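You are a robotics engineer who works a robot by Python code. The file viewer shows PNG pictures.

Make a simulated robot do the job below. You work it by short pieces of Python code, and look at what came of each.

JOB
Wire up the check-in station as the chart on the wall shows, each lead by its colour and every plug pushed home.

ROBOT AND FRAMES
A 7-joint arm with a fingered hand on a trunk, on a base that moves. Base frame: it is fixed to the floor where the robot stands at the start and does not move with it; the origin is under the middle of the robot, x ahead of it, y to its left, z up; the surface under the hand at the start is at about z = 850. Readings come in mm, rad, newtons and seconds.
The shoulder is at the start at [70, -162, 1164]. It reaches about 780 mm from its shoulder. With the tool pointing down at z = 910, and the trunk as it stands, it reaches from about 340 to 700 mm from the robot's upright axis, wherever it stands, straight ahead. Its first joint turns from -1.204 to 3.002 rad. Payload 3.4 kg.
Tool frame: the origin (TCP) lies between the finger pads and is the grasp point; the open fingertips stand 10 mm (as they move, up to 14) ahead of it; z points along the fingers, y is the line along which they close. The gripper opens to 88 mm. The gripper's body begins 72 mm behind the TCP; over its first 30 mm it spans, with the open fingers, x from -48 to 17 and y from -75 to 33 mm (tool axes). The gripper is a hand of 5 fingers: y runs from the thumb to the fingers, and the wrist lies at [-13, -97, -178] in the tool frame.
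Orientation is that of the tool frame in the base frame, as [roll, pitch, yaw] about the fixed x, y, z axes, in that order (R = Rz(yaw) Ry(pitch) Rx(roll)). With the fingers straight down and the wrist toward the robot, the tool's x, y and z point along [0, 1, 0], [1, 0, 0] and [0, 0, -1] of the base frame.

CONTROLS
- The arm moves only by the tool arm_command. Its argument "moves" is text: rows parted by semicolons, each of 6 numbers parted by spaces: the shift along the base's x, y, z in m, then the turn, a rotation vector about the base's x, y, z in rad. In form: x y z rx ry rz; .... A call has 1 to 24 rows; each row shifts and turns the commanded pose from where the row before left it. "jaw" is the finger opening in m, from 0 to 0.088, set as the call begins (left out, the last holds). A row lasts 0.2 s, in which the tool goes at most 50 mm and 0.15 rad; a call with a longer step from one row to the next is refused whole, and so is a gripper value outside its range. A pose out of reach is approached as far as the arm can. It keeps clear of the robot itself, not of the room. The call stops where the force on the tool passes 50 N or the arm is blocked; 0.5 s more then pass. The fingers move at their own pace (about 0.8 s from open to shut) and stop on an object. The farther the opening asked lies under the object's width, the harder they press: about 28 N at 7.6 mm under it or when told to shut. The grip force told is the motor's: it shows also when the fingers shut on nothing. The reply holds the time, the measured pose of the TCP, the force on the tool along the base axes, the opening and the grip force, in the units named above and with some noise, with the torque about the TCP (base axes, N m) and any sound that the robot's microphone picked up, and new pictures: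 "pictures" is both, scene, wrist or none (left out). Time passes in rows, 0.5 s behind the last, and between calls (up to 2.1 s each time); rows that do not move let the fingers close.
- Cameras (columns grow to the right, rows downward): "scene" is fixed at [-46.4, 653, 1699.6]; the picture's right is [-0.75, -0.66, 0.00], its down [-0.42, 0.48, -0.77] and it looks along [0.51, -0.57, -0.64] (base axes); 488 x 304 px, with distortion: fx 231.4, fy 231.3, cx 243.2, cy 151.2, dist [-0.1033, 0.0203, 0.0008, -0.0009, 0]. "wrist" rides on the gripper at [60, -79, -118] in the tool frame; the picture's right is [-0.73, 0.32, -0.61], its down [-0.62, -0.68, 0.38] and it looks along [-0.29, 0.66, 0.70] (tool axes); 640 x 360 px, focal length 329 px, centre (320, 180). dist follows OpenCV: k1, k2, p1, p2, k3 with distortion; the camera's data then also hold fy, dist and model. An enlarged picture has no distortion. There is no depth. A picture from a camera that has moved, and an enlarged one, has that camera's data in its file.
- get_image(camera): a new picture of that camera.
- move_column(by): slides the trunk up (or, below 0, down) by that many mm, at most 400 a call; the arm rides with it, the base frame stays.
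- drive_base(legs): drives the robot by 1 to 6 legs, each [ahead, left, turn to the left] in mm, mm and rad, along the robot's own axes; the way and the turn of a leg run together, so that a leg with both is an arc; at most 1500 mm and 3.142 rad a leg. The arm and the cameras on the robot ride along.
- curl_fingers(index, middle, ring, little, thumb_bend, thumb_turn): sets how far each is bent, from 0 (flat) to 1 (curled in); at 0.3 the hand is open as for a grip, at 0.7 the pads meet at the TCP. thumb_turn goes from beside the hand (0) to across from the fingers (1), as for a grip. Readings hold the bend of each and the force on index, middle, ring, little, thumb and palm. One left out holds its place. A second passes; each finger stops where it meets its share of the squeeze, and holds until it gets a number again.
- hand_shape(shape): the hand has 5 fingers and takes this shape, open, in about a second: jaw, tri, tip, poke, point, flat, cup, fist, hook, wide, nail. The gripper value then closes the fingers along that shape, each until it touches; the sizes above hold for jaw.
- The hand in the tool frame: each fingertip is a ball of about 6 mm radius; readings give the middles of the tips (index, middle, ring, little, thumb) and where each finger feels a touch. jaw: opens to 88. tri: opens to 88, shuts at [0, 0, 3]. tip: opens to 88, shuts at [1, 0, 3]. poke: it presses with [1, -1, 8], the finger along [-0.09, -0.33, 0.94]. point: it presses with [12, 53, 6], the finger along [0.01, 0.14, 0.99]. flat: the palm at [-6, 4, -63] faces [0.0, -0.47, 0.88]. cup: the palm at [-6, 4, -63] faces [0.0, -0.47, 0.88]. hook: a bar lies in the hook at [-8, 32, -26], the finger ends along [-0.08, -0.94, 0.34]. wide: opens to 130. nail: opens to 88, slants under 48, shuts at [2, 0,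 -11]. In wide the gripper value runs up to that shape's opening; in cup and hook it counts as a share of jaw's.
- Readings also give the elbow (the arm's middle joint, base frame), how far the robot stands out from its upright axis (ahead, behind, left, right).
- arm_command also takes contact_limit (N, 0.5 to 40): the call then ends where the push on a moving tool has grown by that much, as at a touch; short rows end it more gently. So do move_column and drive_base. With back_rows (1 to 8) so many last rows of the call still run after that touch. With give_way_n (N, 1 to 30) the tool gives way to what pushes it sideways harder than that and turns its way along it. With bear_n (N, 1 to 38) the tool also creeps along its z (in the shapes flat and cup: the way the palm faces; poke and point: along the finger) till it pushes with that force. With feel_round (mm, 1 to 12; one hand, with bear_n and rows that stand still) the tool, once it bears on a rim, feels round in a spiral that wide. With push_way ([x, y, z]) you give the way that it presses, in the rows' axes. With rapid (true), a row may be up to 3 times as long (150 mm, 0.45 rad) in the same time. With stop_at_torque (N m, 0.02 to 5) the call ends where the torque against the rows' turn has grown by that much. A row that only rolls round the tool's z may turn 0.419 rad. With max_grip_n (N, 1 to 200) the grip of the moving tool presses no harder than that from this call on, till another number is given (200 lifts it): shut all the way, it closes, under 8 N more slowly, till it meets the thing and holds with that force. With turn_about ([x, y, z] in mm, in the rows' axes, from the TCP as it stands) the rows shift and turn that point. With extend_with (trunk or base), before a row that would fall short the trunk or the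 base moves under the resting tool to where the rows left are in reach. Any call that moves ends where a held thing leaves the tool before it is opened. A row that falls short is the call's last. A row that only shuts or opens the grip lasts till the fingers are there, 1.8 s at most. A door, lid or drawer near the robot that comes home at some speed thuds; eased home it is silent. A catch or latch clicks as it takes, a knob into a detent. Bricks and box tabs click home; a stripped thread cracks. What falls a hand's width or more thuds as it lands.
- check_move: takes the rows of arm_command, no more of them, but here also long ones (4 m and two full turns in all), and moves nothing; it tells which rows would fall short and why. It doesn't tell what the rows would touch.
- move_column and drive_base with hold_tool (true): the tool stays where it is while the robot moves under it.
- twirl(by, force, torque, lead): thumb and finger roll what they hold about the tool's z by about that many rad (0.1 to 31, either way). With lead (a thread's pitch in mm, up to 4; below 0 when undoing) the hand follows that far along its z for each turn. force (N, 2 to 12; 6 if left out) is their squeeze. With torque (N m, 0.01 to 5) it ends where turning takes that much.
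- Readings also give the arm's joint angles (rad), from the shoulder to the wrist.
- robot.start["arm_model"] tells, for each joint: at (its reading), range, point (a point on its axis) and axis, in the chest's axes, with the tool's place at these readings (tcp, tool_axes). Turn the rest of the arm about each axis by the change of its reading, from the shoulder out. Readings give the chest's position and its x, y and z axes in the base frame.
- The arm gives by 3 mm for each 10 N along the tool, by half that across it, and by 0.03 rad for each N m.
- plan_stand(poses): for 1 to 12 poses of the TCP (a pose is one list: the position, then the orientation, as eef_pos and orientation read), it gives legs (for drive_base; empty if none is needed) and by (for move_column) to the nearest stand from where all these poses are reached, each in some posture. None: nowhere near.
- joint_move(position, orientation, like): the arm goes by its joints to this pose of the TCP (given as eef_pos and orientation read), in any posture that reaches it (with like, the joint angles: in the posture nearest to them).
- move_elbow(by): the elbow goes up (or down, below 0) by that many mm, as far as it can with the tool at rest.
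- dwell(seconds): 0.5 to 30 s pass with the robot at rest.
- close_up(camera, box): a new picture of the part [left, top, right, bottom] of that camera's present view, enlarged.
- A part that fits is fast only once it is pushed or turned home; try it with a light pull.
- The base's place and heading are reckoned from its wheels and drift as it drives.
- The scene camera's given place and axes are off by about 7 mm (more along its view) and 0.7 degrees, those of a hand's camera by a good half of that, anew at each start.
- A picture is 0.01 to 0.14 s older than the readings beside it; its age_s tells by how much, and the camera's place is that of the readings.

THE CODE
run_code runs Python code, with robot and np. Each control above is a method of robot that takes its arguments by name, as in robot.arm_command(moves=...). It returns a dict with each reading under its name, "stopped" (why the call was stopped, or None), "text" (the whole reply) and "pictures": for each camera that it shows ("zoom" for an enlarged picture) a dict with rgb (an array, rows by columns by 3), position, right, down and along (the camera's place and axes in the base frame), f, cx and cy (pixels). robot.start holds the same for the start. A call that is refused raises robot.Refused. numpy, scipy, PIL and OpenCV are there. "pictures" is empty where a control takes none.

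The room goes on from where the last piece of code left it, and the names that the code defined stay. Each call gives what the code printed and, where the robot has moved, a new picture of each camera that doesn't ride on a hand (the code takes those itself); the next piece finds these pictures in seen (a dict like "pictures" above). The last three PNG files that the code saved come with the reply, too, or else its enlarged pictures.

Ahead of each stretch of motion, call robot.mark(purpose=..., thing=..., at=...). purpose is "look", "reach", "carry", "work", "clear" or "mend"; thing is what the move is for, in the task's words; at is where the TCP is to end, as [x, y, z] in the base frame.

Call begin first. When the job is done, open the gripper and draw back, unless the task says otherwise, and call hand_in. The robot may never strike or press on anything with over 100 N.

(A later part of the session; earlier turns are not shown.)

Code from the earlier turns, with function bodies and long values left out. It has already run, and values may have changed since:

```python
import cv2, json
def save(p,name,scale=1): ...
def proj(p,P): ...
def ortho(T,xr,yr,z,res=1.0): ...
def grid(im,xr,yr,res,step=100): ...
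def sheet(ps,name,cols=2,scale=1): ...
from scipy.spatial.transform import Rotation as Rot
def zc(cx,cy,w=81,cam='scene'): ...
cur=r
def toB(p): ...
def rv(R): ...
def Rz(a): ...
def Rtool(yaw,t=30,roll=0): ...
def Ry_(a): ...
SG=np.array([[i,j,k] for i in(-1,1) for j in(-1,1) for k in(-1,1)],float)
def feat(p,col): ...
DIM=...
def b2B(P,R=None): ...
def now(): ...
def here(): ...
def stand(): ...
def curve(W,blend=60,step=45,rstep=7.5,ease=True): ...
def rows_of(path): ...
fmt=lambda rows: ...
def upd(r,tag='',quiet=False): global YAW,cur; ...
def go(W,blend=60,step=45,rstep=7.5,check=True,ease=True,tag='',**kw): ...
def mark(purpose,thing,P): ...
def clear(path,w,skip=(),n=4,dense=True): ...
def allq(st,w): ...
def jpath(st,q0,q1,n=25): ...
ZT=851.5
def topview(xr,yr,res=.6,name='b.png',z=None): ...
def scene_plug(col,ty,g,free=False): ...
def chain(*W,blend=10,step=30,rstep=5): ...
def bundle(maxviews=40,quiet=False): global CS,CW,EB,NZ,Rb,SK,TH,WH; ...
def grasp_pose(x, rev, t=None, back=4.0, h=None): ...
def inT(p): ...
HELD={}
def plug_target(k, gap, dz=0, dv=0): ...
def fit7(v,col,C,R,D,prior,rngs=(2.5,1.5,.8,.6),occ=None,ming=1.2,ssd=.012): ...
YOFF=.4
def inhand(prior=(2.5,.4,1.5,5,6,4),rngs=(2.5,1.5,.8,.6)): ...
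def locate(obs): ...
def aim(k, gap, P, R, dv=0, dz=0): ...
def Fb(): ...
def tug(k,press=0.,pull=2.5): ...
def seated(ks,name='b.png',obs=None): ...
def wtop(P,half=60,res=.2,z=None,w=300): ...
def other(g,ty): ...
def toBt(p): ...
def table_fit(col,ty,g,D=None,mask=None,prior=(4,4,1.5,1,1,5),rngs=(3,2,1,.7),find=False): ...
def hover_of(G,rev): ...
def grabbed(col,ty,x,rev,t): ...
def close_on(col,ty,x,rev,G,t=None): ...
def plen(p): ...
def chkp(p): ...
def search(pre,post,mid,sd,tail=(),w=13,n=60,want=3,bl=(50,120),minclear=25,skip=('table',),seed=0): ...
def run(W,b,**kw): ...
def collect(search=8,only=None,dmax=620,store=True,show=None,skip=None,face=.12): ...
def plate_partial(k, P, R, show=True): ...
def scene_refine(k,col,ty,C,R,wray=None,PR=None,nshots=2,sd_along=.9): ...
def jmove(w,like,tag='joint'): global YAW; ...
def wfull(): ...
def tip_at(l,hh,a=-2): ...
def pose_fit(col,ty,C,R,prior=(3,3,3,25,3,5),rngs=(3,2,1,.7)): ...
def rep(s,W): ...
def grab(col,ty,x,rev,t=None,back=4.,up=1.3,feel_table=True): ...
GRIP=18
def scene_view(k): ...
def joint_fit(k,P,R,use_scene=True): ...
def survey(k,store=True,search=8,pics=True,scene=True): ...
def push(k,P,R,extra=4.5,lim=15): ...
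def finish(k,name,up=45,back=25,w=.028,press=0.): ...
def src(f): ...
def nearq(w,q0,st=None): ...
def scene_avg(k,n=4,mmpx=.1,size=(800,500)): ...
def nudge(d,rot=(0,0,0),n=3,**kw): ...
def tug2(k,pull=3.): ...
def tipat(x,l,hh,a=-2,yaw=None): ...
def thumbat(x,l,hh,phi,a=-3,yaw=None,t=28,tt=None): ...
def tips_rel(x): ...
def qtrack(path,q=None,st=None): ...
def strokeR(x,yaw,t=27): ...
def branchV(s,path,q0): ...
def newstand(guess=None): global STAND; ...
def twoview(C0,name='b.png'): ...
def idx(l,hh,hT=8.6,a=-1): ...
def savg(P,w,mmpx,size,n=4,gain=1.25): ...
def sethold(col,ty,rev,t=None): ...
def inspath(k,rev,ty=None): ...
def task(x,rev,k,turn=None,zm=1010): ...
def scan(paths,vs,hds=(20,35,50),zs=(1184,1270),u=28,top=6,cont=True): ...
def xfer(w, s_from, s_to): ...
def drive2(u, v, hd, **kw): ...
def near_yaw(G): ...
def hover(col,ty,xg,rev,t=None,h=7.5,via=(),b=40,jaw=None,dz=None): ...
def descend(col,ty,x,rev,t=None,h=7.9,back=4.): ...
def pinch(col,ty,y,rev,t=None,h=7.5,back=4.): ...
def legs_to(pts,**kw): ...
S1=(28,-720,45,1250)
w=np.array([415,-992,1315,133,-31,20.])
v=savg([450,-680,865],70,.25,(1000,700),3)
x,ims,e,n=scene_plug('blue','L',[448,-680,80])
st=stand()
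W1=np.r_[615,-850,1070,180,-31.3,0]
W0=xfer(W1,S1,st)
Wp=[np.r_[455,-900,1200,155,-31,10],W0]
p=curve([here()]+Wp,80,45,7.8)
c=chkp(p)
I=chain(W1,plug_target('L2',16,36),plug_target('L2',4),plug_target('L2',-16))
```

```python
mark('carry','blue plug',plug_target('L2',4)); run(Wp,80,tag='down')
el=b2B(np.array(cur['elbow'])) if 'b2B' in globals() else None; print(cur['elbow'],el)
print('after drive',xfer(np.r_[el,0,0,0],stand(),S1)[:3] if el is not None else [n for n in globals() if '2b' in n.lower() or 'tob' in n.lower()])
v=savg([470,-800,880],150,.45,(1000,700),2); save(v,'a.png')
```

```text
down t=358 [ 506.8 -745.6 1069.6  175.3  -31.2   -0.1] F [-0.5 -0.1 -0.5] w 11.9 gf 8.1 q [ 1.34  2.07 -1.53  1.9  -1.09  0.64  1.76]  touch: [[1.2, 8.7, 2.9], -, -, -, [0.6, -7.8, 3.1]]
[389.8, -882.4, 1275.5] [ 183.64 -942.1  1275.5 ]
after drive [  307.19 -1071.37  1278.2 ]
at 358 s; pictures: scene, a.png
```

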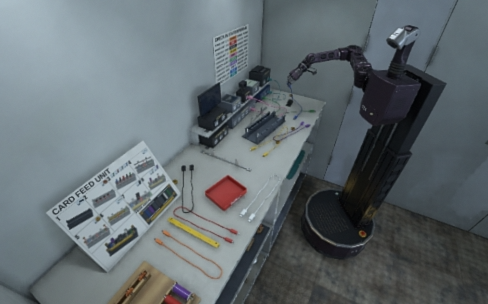

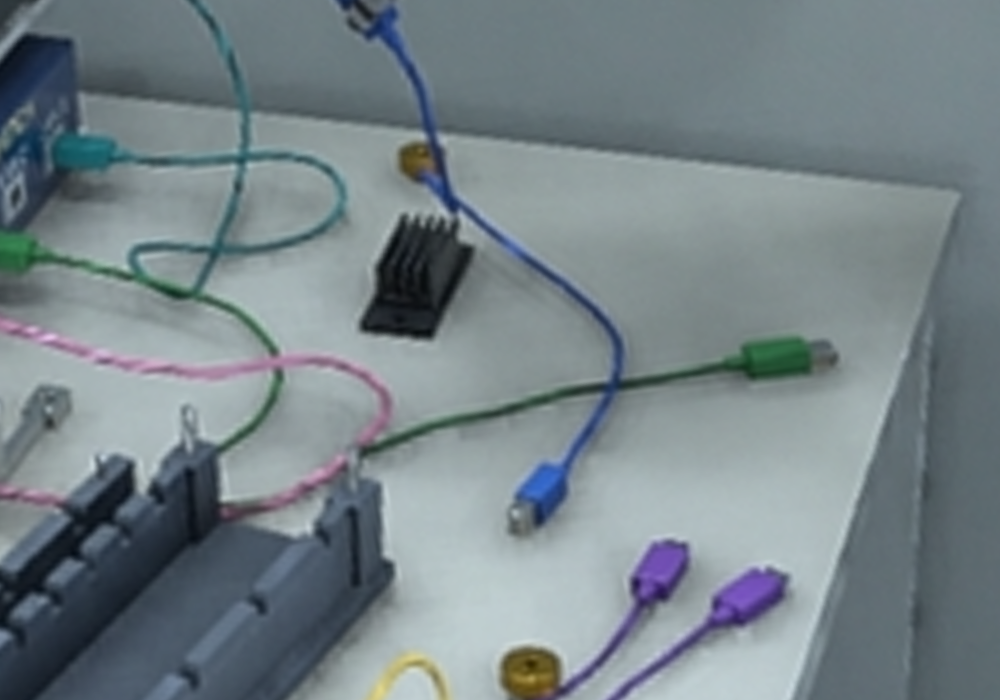

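```python
v=savg([446,-722,860],30,.1,(700,600),5); save(v,'a.png')
for ty in ('L','Ls'):
    x,ims,e,n=scene_plug('blue',ty,[446,-722,88]); print(ty,x,e,n)
a=allq(stand(),here()); q,m,el=a
for i in range(0,len(q),3):
    if m[i]>0 and np.abs(q[i]-np.array(cur['joint angles'])).max()<2.2: print(q[i].round(2),round(m[i],2),el[i].round(0))
```

```text
L [ 430.62 -717.2    85.88] 0.10080903308420194 37
Ls [ 429.86 -714.88   80.72] 0.08524867988699324 39
[-0.31  2.42 -1.12  1.9  -1.85 -0.85  2.99] 0.01 [ 294. -766. 1448.]
[ 0.09  2.28 -1.13  1.9   0.87  0.53  0.12] 0.28 [ 249. -840. 1430.]
[ 0.32  2.22 -1.16  1.9   0.49  0.41  0.43] 0.35 [ 229. -873. 1408.]
[ 0.57  2.16 -1.23  1.9  -0.05  0.37  0.9 ] 0.41 [ 211. -900. 1378.]
[ 0.85  2.11 -1.33  1.9  -0.57  0.43  1.35] 0.45 [ 196. -922. 1342.]
[ 1.16  2.09 -1.46  1.9  -0.92  0.55  1.63] 0.48 [ 185. -937. 1302.]
[ 1.48  2.08 -1.6   1.9  -1.16  0.71  1.79] 0.49 [ 179. -943. 1258.]
[ 1.8   2.09 -1.74  1.9  -1.32  0.88  1.87] 0.47 [ 177. -942. 1214.]
[ 2.09  2.13 -1.85  1.9  -1.45  1.06  1.91] 0.35 [ 180. -933. 1170.]
[ 2.36  2.18 -1.94  1.9  -1.56  1.24  1.92] 0.17 [ 187. -917. 1130.]
at 358 s; pictures: a.png
```

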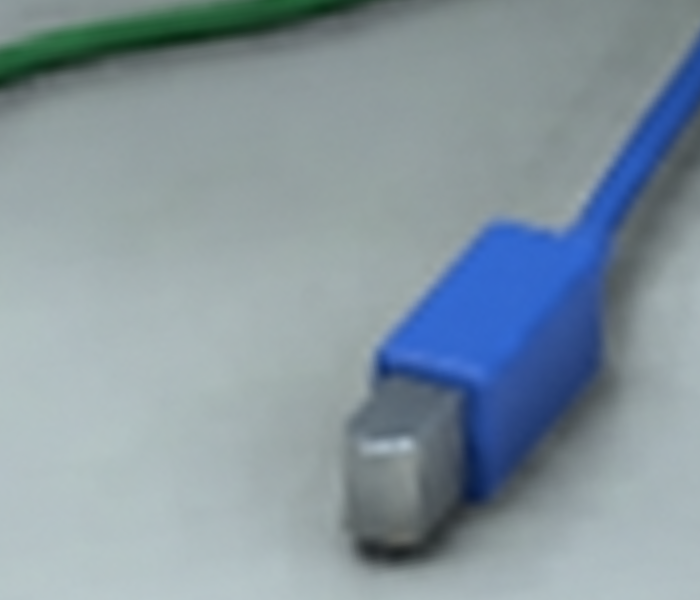

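```python
upd(robot.move_elbow(by=160),'elbow'); el=b2B(np.array(cur['elbow'])); e2=xfer(np.r_[el,0,0,0],stand(),S1)[:3]; print(el,e2, xfer(here(),stand(),S1))
if e2[1]>-975:
    drive2(24,-718,45); obs=collect(search=16); bundle(quiet=True); print(stand(),here(),b2B(np.array(cur['elbow'])))
    sheet([wfull(),savg([440,-720,860],60,.25,(640,400),2)],'a.png',2)
```

```text
elbow t=360 [ 507.9 -745.3 1070.2  175.8  -31.3    0. ] F [-0.4 -0.1 -0.4] w 11.9 gf 8.1 q [ 0.12  2.27 -1.12  1.9   0.82  0.5   0.15]  touch: [[1.1, 8.0, 2.6], -, -, -, [-0.3, -7.8, 3.0]]
[ 246.06 -846.02 1429.8 ] [ 362.05 -970.79 1430.  ] [ 615.4  -850.3  1070.4   180.21  -31.28    0.03]
drive t=362 [ 612.4 -846.5 1070.   180.2  -31.3   -0. ] F [-0.   0.4 -0.2] w 11.9 gf 8.3 q [ 0.12  2.27 -1.12  1.9   0.82  0.5   0.16]  touch: [[1.3, 7.8, 3.4], -, -, -, [-0.1, -8.3, 3.0]]
stand [  19.6 -717.4   45.3 1249.1]
plates ['cP', 'cV', 'U1', 'U2', 'cL', 'nP', 'nL']
CW [-2.04  1.43 -2.15  0.5  -2.51  6.18] sd [0.43 0.24 0.49 0.71 0.41 0.49] WH [27.12 19.15] EB [-0.02 -0.14] stand [-3.92  6.57  2.9 ] rms [0.5, 0.3, 0.4, 0.2, 0.3, 0.3, 0.5, 0.4, 0.3, 0.3, 0.4, 0.4, 0.5, 0.3, 0.4, 0.3, 0.6, 0.3, 0.4, 0.2]
(np.float64(20.041590393405087), np.float64(-714.9875734885185), np.float64(45.50750058327125), 1249.1) [ 613.32 -841.94 1070.    180.41  -31.34   -0.03] [ 359.87 -963.89 1431.  ]
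at 362 s; pictures: scene, a.png
```

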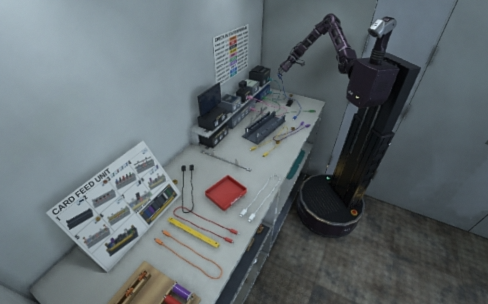

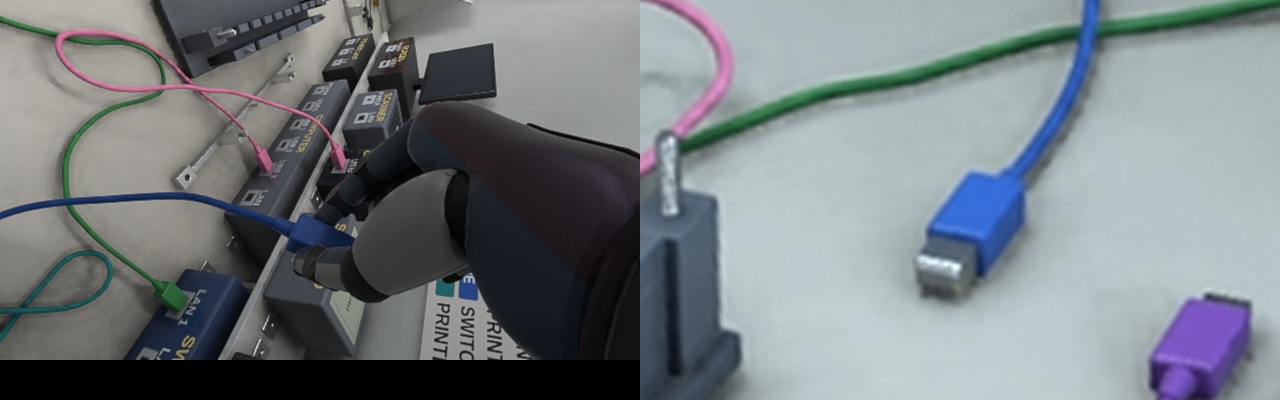

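```python
x,ims,e,n=scene_plug('blue','L',[440,-720,86]); print(x,e,n)
im=inhand(); im=inhand(); Hv=plug_target('L2',16,36); print(Hv)
Wp=[Hv+[-25,12,70,0,0,0],Hv]; p=curve([here()]+Wp,40,40,7.8); pp=np.vstack([p,plug_target('L2',4),plug_target('L2',-14)]); print(chkp(pp),clear(p,13,n=3),clear([plug_target('L2',-13)],13,n=4))
Q=qtrack(pp); print(Q[[0,len(p)//2,len(p)-1,-1]].round(2))
sheet([im,savg([440,-720,860],30,.1,(640,400),4)],'a.png',2)
```

```text
[ 433.93 -712.7    83.96] 0.07299008035040165 40
in hand: ball [-1.09 -2.43 -2.98] rpy [ 25.13 -12.21  18.21] scale -4.9 sd [0.5  0.38 0.37 2.   2.1  0.54] err 0.170 n 50
in hand: ball [ 41.6    0.83 -47.56] rpy [ 24.21 -13.68  17.69] scale -0.4 sd [2.33 0.28 1.2  3.63 5.7  1.17] err 0.065 n 19
[ 737.33 -894.37  866.61  164.35  -21.61   25.81]
would fall short: row 11 (row 11: the arm is stretched; short by 10.0 mm and 0.0 rad; the last pose is in reach with the trunk moved by -50.0 mm; with extend_with the robot looks for a place from which the rows are in reach) [(-31.6, 'curl', 'switch'), (-18.4, 'palm', 'shelf'), (-13.1, 'curl', 'shelf')] [(-43.7, 'curl', 'switch'), (-42.5, 'palm', 'switch'), (-24.0, 'index', 'switch'), (-23.5, 'thumb', 'switch')]
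[[ 0.11  2.26 -1.12  1.87  0.81  0.52  0.16]
 [-0.88  2.22 -0.57  1.35  0.78  0.39  0.66]
 [-1.15  1.92  0.01  1.1  -0.5   0.28  1.65]
 [-1.15  1.95 -0.06  1.13 -0.27  0.19  1.47]]
at 362 s; pictures: scene, a.png
```

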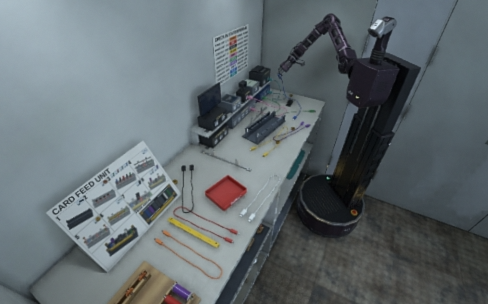

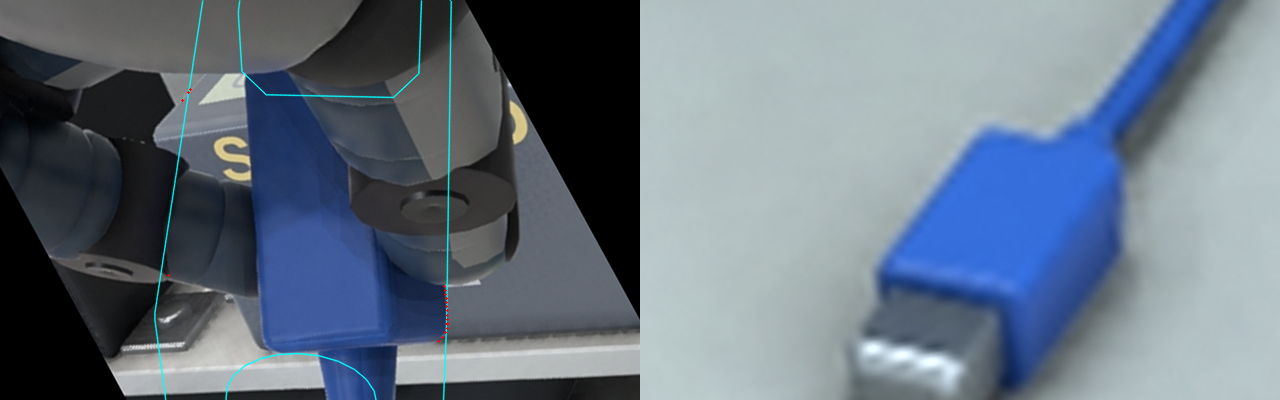

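```python
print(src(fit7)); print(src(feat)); 
U_,_,Vt=np.linalg.svd(np.array([[-0.86,0.02,-0.52],[-0.03,1.,0.08],[0.52,0.08,-0.85]])); HELD['R']=U_@Vt; HELD['C']=np.array([-1.84,.8,4.82]); H0=dict(HELD)
C,R=HELD['C'],HELD['R']; f=inT(wfull()); uv=proj(f,C+(SG*[27,10,6])@R.T); c=(uv.min(0)+uv.max(0))/2
z=inT(zc(c[0],c[1],140,'wrist')); im=z['rgb'].copy(); D=DIM['L']; X=C+(SG*np.array(D[:3])/2)@R.T; q=proj(z,X)
for i in range(8):
    for j in range(i):
        if np.abs(SG[i]-SG[j]).sum()==2: cv2.line(im,tuple(q[i].astype(int)),tuple(q[j].astype(int)),(255,255,0),1)
sheet([z,im],'a.png',2,1.3); print(cur['fingertips'])
```

```text
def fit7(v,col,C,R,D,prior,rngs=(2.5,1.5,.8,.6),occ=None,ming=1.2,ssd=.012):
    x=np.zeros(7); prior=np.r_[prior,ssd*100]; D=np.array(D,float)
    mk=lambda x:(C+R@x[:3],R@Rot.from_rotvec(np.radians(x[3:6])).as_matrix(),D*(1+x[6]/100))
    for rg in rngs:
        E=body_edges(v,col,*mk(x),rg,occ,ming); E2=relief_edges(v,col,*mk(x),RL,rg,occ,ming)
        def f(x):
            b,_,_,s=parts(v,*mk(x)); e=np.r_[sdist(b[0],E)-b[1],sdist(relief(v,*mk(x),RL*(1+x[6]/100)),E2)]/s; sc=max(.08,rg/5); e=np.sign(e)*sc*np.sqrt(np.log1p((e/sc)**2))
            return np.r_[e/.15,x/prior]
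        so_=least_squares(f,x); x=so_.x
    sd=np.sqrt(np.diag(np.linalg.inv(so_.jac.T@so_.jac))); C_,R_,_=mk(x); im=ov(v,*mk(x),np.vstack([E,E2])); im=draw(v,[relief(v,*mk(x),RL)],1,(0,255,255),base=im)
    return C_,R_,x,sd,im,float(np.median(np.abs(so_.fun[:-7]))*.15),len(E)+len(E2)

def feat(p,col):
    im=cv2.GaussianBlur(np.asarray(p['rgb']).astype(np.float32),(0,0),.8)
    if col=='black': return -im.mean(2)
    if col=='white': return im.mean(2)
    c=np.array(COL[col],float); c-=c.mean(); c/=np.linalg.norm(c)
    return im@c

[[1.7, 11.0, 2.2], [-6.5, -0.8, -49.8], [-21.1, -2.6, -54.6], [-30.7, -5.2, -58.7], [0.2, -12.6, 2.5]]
at 362 s; pictures: a.png
```

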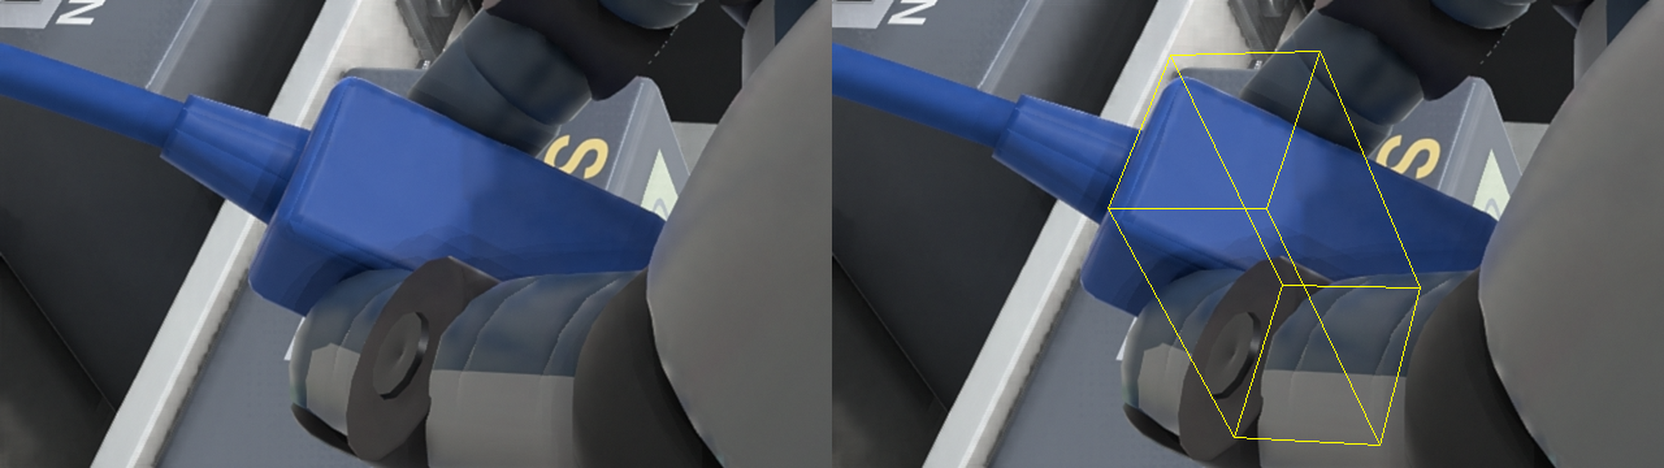

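```python
nom=Rtool(0,-32).T@Rz(180); print(nom.round(2))
ft=np.array(cur['fingertips']); ball=(ft[0]+ft[4])/2+[0,YOFF,0]; ims=[]
for pit in (0,-20,-40,-60):
    R=nom@Rot.from_euler('y',pit,degrees=True).as_matrix(); C=ball-R@np.array([-2.4,0,1.]); im=z['rgb'].copy(); X=C+(SG*np.array(D[:3])/2)@R.T; q=proj(z,X)
    for i in range(8):
        for j in range(i):
            if np.abs(SG[i]-SG[j]).sum()==2: cv2.line(im,tuple(q[i].astype(int)),tuple(q[j].astype(int)),(255,255,0),1)
    ims.append(im)
sheet(ims,'a.png',2)
```

```text
[[-0.85 -0.   -0.53]
 [-0.    1.    0.  ]
 [ 0.53  0.   -0.85]]
at 362 s; pictures: a.png
```

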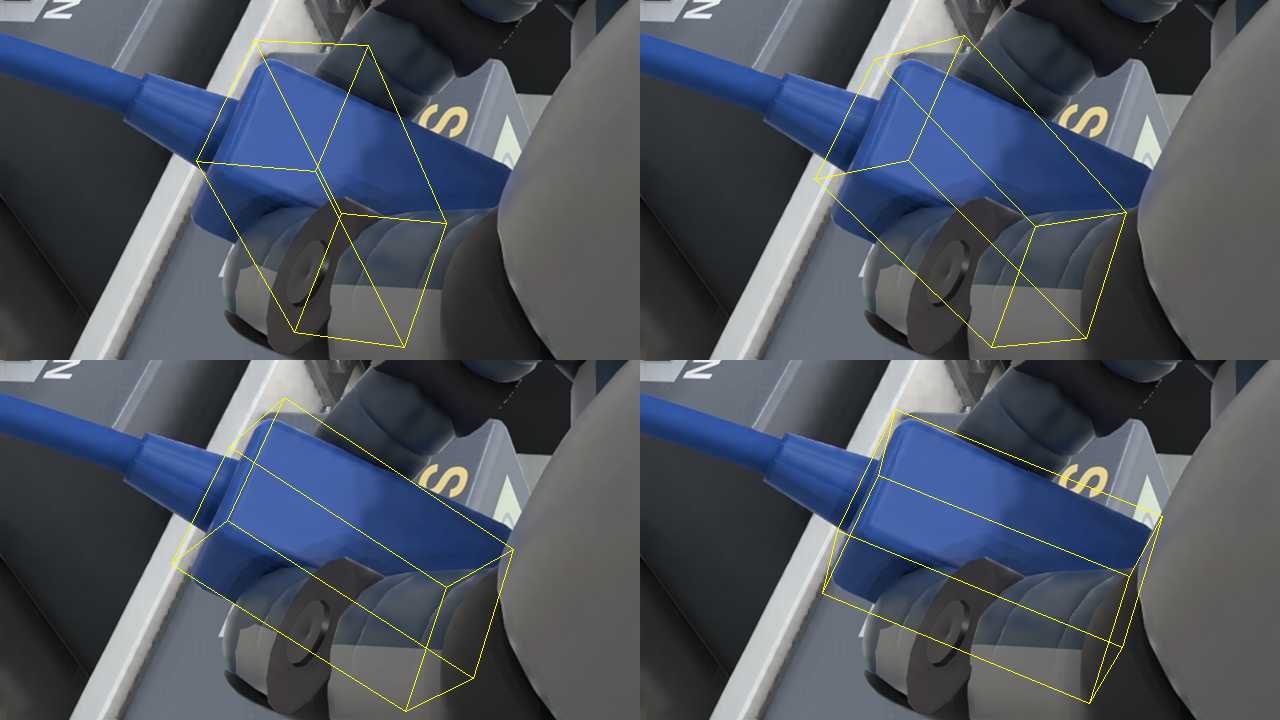

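```python
R=nom@Rot.from_euler('y',-55,degrees=True).as_matrix(); HELD['R']=R; HELD['C']=ball-R@np.array([-2.4,0,1.]); im=inhand(); im=inhand()
f=toB(wfull()); zs=[f]+[toB(zc(cx,cy,213,'wrist')) for cx,cy in [(107,300),(107,200),(107,100),(230,300),(230,200)]]
g=grid(ortho(zs[1:],(520,750),(-960,-700),ZT+2,.35),(520,750),(-960,-700),.35); sheet([g,im],'a.png',2)
topview((480,750),(-1030,-700),.4,'c.png');
```

```text
in hand: ball [-2.77  0.1   0.94] rpy [  3.88 -53.54   2.99] scale -0.3 sd [0.11 0.35 0.57 2.   1.31 0.78] err 0.024 n 148
in hand: ball [-2.83  0.03  1.1 ] rpy [  4.46 -53.34   3.39] scale -0.0 sd [0.12 0.33 0.66 1.92 1.31 0.7 ] err 0.028 n 148
at 362 s; pictures: a.png, c.png
```

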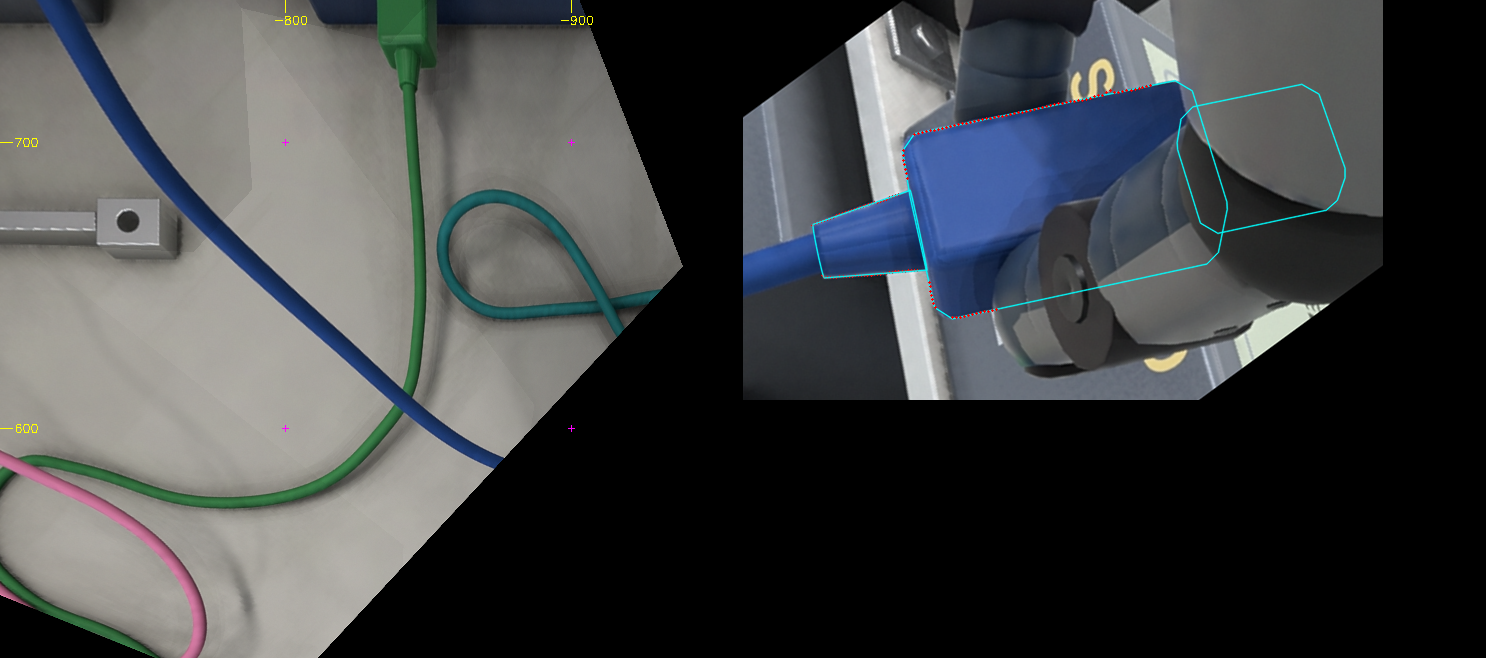

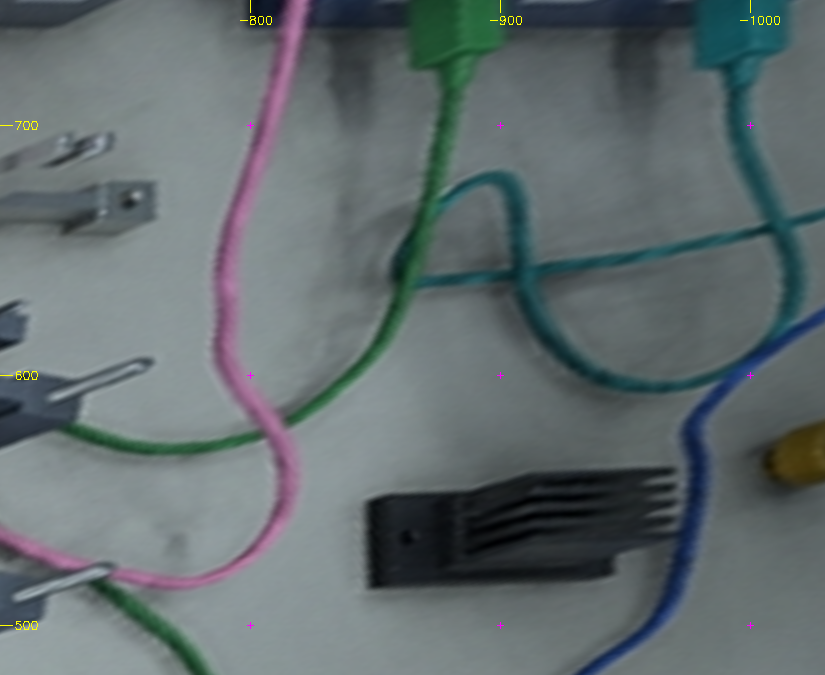

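```python
G=grasp_pose([698,-897,0],True,t=-32,back=2.8,h=8.3); G=near_yaw(G); G[5]=-2; print(G)
Hh=G+[-14,3,42,0,0,0]; Wp=[G+[-45,20,115,0,0,0],Hh]; p=curve([here()]+Wp,40,40,7.8); pp=np.vstack([p,G,G+[5,0,18,0,0,0],G+[26,0,18,0,0,0]])
print(chkp(pp),clear(p,13,n=3),clear([G],13,n=4),clear([G+[22,0,18,0,0,0]],13,n=4)); Q=qtrack(pp); print(Q[[0,len(p)//2,len(p)-1,-1]].round(2)); print(jpath(stand(),Q[len(p)-1],Q[-1])[[0,-1],6:9])
```

```text
[ 696.58 -897.    862.    180.     32.     -2.  ]
would fall short: row 7, 8, 9, 10, 11, 13, 14, 15 (row 7: joint 6 at its end (1 is at the shoulder); short by 6.0 mm and 0.07 rad; no clear posture reaches the last pose from here; it does with the base 0.0 mm ahead and -200.0 to the left and the trunk moved by -150.0; with extend_with the robot looks for a place from which the rows are in reach) [(-68.9, 'wrist', 'printer'), (-43.6, 'palm', 'printer'), (-13.9, 'curl', 'shelf')] [(-75.8, 'wrist', 'printer'), (-33.3, 'curl', 'switch'), (-28.1, 'palm', 'printer'), (-28.0, 'palm', 'switch')] [(-83.6, 'wrist', 'printer'), (-49.1, 'palm', 'printer'), (-37.5, 'curl', 'switch'), (-21.7, 'thumb', 'printer')]
[[ 0.11  2.26 -1.12  1.87  0.81  0.52  0.16]
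 [-0.89  2.06 -0.57  0.94  0.52  1.37  1.04]
 [-1.15  1.86 -0.19  0.48  0.26  1.41  1.34]
 [-1.15  1.89 -0.18  0.46  0.26  1.41  1.31]]
[[ 456.16 -924.17 1257.94]
 [ 459.63 -917.26 1261.17]]
at 362 s; pictures: scene
```

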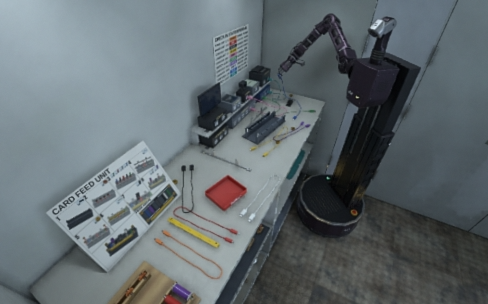

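```python
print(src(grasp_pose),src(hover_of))
G=grasp_pose([698,-897,0],True,t=33,back=2.8,h=8.3); G=near_yaw(G); G[5]=-2; print(G)
Hh=G+[-14,3,42,0,0,0]; Wp=[G+[-45,20,115,0,0,0],Hh]; p=curve([here()]+Wp,40,40,7.8); pp=np.vstack([p,G,G+[5,0,18,0,0,0],G+[26,0,18,0,0,0]])
print(chkp(pp),clear(p,13,n=3),clear([G],13,n=4),clear([G+[22,0,18,0,0,0]],13,n=4)); Q=qtrack(pp); print(Q[[0,len(p)//2,len(p)-1,-1]].round(2)); print(jpath(stand(),Q[len(p)-1],Q[-1])[[0,-1],6:9])
```

```text
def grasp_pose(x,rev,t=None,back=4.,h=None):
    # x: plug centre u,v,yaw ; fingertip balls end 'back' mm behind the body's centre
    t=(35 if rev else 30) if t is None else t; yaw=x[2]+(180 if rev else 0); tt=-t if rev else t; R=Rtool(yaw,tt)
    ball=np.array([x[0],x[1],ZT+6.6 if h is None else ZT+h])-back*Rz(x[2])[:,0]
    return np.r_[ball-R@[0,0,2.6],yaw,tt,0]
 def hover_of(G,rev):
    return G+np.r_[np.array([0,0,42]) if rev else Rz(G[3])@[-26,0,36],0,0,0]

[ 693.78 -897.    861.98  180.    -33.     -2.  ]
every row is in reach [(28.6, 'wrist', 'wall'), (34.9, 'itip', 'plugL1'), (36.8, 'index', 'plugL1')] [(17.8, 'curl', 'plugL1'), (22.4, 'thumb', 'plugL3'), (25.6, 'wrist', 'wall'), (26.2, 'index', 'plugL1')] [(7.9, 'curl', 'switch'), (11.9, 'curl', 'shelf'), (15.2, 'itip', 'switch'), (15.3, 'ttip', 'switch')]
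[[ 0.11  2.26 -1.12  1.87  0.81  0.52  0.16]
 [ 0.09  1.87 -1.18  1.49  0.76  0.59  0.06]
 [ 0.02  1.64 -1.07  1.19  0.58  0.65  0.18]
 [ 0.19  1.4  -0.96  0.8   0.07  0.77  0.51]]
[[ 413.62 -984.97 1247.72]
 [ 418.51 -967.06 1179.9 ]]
at 362 s; pictures: scene
```

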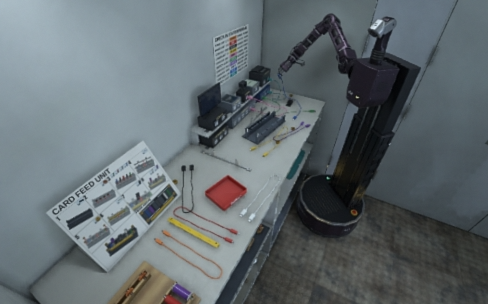

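```python
mark('mend','blue plug, level it against the bench',G); run(Wp,40,tag='hover'); print(b2B(np.array(cur['elbow'])))
im=inhand(); obs=collect(search=10); bundle(quiet=True); P,R=locate(obs); print(P-now()[0])
sheet([im,wfull(),savg([690,-897,880],50,.2,(640,400),2),savg([440,-720,860],50,.2,(640,400),2)],'a.png',2)
```

```text
hover t=365 [ 680.  -893.3  903.2  179.9  -32.9   -2.1] F [ 0.4 -0.1 -0.6] w 12.3 gf 7.9 q [ 0.06  1.66 -1.11  1.24  0.6   0.62  0.15]  touch: [[0.9, 8.0, 2.6], -, -, -, [0.5, -8.2, 3.5]]
[ 414.44 -987.17 1255.7 ]
in hand: ball [-2.91 -0.31  1.79] rpy [  2.68 -51.57  -0.76] scale -0.7 sd [0.11 0.33 0.67 2.23 1.53 0.87] err 0.019 n 145
plates ['cP', 'cV', 'U1', 'cL', 'nP', 'nL']
CW [-2.02  1.44 -2.15  0.54 -2.47  6.23] sd [0.43 0.24 0.49 0.7  0.39 0.48] WH [27.12 19.15] EB [-0.02 -0.13] stand [-3.78  6.09  2.76] rms [0.5, 0.3, 0.4, 0.2, 0.3, 0.3, 0.5, 0.4, 0.3, 0.3, 0.4, 0.4, 0.5, 0.3, 0.4, 0.3, 0.6, 0.3, 0.4, 0.2, 0.3]
hand by picture - by reading [ 0.55 -0.5  -0.47] [-0.06 -0.08  0.08] rms 0.2
[ 0.55 -0.5  -0.47]
at 365 s; pictures: scene, a.png
```

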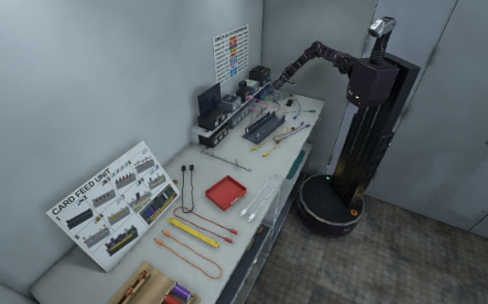

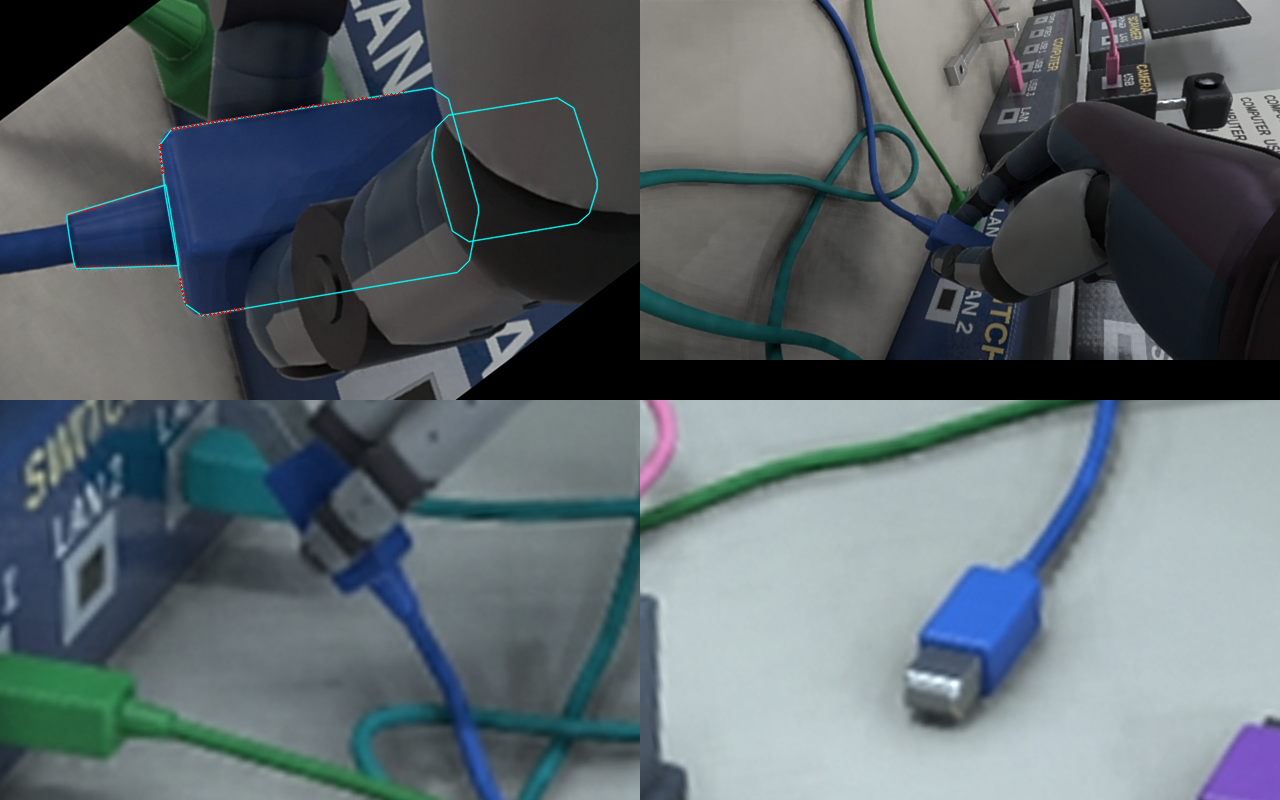

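```python
h=here(); G2=G+[0,0,.5,0,0,0]; path=np.vstack([np.linspace(h,G2+[0,0,16,0,0,0],4),np.linspace(G2+[0,0,16,0,0,0],G2,7)[1:]])
r=upd(robot.arm_command(moves=fmt(rows_of(path)),contact_limit=4.5),'level')
sheet([savg([700,-897,868],30,.12,(640,400),3),wfull()],'a.png',2)
```

```text
level t=368 [ 693.4 -898.2  863.   179.9  -32.9   -2.1] F [ 0.5  0.4 -0.2] w 13.1 gf 8.0 q [ 0.09  1.48 -1.06  1.01  0.4   0.67  0.27]  touch: [[1.7, 10.3, 2.5], -, -, -, [0.5, -5.2, 2.6]]
at 368 s; pictures: scene, a.png
```

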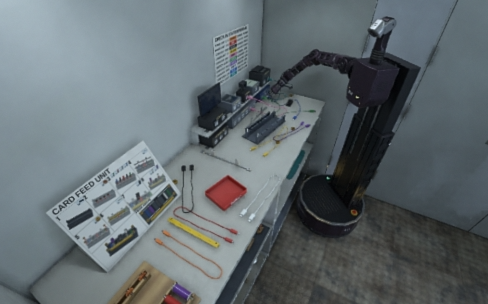

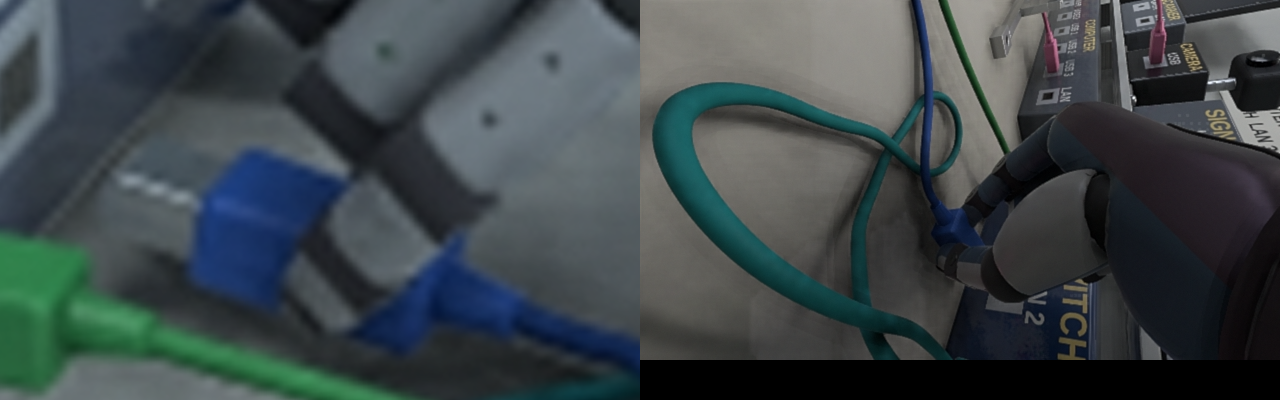

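```python
ft=np.array(cur['fingertips']); ball=(ft[0]+ft[4])/2+[0,YOFF,0]; print(ft[0],ft[4])
R=nom@Rot.from_euler('y',-10,degrees=True).as_matrix(); HELD['R']=R; HELD['C']=ball-R@np.array([-2.8,0,1.3]); im=inhand(); im=inhand()
P,R=now(); print('plug centre',P+R@HELD['C'],'rpy',np.degrees(rv(R@HELD['R'])))
sheet([im,savg([700,-897,868],30,.12,(640,400),3)],'a.png',2)
```

```text
[ 0.6 10.2  2.9] [ 0.  -9.7  1.9]
in hand: ball [-1.99 -0.34 -0.24] rpy [-5.79 -4.56 -5.53] scale -0.6 sd [0.5  0.36 0.38 0.9  0.84 1.12] err 0.040 n 107
in hand: ball [-1.44 -0.07  0.07] rpy [-4.3  -0.65 -7.64] scale -0.7 sd [0.43 0.37 0.26 0.72 0.64 1.02] err 0.033 n 105
plug centre [ 695.85 -897.57  860.81] rpy [-2.15 -1.36 -7.79]
at 372 s; pictures: a.png
```

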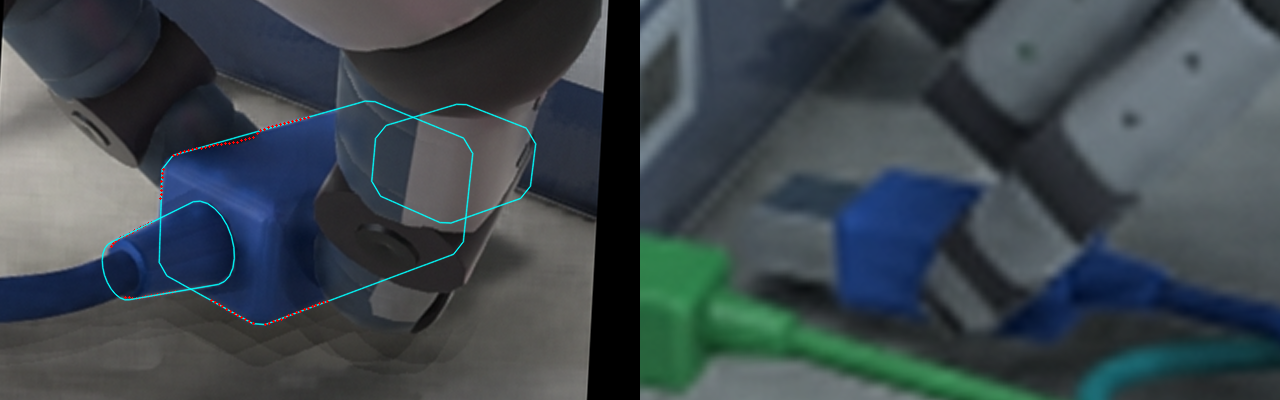

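```python
im=inhand(); P,R=now(); A=aim('L2',7,P+[.5,-.5,-.5],R); print(A,clear([A],13,n=3),clear([A+[20,0,0,0,0,0]],13,n=3))
mark('carry','blue plug',A); go([A],step=8,rstep=4,jaw=0.,max_grip_n=GRIP,tag='line up')
P,R=survey('L2',search=8)
```

```text
in hand: ball [-2.13  0.06 -0.94] rpy [-4.79  1.94 -3.09] scale -1.1 sd [0.43 0.37 0.23 0.64 0.59 0.93] err 0.027 n 90
[ 700.63 -896.87  877.72  183.18  -34.08   -4.73] [(13.9, 'wrist', 'wall'), (19.9, 'thumb', 'plugL3'), (23.1, 'curl', 'switch')] [(3.9, 'curl', 'switch'), (9.7, 'ttip', 'switch'), (10.1, 'curl', 'shelf')]
line up t=375 [ 700.1 -898.1  878.5  183.1  -34.2   -4.6] F [0.3 0.2 0.1] w 12.0 gf 7.8 q [ 0.11  1.47 -1.04  0.93  0.36  0.79  0.28]  touch: [[1.1, 9.5, 2.9], -, -, -, [0.6, -6.4, 2.0]]
in hand: ball [-2.46 -0.17 -1.67] rpy [-4.03 -0.43 -2.07] scale -1.6 sd [0.49 0.37 0.22 0.66 0.59 0.88] err 0.027 n 93
plates ['cP', 'cV', 'U1', 'cL', 'nP', 'nL']
hand by picture - by reading [ 1.13 -0.5  -1.17] [-0.1  -0.23  0.12] rms 0.7
nose - socket [-6.94 -0.76  1.99] plug rpy [ 0.6  -2.71  0.94]
joint: change [ 1.9   1.35 -0.26 -0.32 -3.99  0.61] scale -0.2 grow -0.09 dP [0.21 0.08 0.01] n 94 47
nose - socket [-5.01  0.98  3.78] plug rpy [ 0.3  -6.71  1.52]
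tips [0.6, 10.2, 2.9] [0.8, -10.1, 2.0]
at 377 s; pictures: scene, b.png
```

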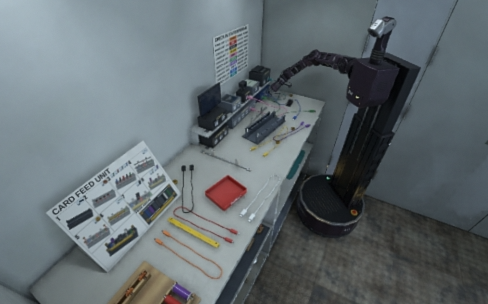

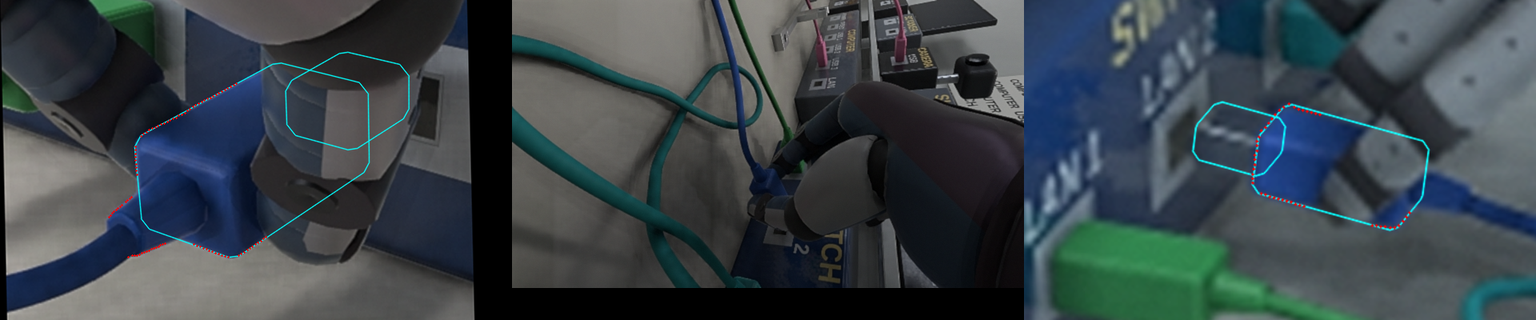

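```python
P,R=survey('L2',search=5,store=False); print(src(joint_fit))
```

```text
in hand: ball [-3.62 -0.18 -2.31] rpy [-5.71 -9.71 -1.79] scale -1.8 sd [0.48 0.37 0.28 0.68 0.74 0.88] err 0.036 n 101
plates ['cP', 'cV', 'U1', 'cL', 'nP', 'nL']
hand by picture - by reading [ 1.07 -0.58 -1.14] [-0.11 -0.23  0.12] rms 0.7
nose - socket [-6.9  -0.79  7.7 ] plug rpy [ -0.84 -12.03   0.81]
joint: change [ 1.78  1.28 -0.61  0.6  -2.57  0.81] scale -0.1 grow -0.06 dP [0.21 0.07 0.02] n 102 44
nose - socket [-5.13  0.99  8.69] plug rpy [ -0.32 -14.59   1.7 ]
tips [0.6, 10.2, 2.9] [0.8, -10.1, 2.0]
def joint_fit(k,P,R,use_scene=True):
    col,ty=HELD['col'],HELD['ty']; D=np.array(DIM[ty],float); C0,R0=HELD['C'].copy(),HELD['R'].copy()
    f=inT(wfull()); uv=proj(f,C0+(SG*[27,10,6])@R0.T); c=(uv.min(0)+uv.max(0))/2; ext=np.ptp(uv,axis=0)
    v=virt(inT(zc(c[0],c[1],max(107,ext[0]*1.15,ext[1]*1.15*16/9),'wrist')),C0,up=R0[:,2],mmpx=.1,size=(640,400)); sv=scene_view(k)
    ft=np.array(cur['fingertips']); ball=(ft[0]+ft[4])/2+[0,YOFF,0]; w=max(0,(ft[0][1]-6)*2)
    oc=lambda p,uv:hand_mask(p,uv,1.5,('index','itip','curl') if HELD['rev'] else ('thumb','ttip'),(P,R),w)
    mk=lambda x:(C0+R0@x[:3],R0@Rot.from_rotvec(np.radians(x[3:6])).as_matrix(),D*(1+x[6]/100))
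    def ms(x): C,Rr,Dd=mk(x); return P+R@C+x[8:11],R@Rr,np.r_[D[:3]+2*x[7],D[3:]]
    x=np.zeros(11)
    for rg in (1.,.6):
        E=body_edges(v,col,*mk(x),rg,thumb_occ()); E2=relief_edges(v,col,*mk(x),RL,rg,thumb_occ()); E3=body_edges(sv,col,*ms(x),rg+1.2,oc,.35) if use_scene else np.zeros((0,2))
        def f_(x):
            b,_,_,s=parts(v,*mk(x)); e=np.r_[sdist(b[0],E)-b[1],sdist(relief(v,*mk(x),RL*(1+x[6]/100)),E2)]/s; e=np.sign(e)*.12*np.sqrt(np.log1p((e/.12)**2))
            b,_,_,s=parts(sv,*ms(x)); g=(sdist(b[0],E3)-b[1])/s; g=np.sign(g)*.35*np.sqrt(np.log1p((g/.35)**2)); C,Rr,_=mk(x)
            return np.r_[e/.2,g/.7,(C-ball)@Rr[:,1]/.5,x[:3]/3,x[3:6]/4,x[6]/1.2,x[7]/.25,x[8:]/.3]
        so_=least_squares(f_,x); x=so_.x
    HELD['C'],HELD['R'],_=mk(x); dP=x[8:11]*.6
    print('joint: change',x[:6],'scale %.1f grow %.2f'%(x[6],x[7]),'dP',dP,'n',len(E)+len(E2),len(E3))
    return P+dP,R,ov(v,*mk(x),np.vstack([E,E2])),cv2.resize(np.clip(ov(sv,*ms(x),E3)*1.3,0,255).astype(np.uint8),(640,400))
at 382 s; pictures: b.png
```

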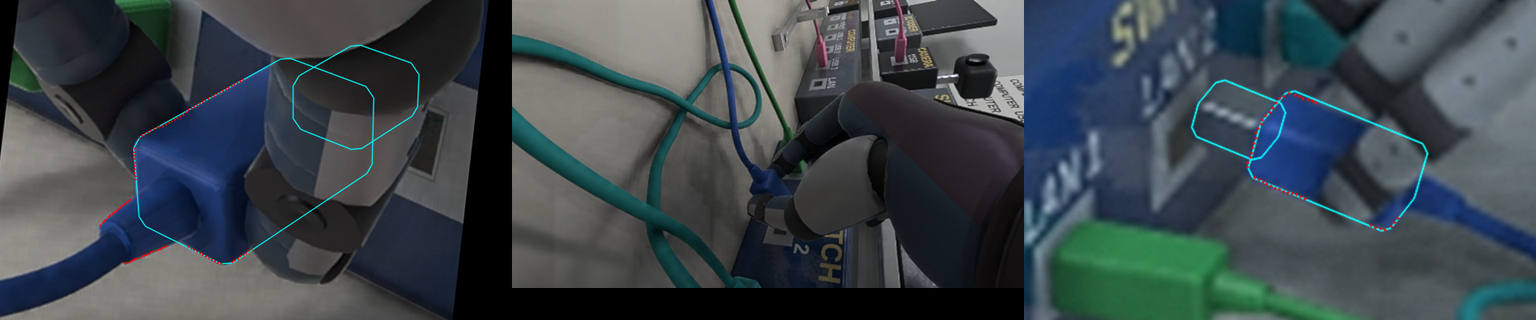

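```python
G=near_yaw(grasp_pose([699,-897,0],True,t=34,back=4,h=8.0)); print(G,clear([G],29,n=3))
mark('mend','blue plug, grip anew',G); go([G],step=7,rstep=3,tag='set down')
upd(robot.arm_command(moves=fmt([np.zeros(6)]*3),jaw=.027),'open')
y,im=table_fit('blue','L',[697,-897,0],find=True,prior=(4,4,1.,1,1,6)); print(y); tips_rel(y); sheet([im,savg([700,-897,868],30,.12,(640,400),2)],'b.png',2)
```

```text
[ 693.55 -897.    861.66  180.    -34.      0.  ] [(17.0, 'curl', 'plugL1'), (17.8, 'thumb', 'plugL3'), (20.6, 'index', 'plugL1')]
set down t=383 [ 692.5 -896.5  861.4  180.6  -34.2   -0.2] F [-0.5 -0.6 -0.5] w 12.0 gf 8.1 q [ 0.08  1.5  -1.04  1.06  0.42  0.61  0.22]  touch: [[1.0, 9.6, 3.3], -, -, -, [0.6, -5.8, 1.4]]
open t=385 [ 692.7 -896.6  861.4  180.6  -34.2   -0.2] F [-0.9  0.4 -0.2] w 29.1 gf 0.1 q [ 0.08  1.5  -1.05  1.05  0.41  0.62  0.22]  mean force: [0.03, -0.05, -0.09]
plug [ 704.27 -897.72  -11.73] z -0.2 tilt [-1.33  2.52] err 0.025 n 84
[ 704.27 -897.72  -11.73  857.79]
index [-14.8  18.1   8.1] thumb [ -6.1 -21.1   8.9]
at 385 s; pictures: scene, b.png
```

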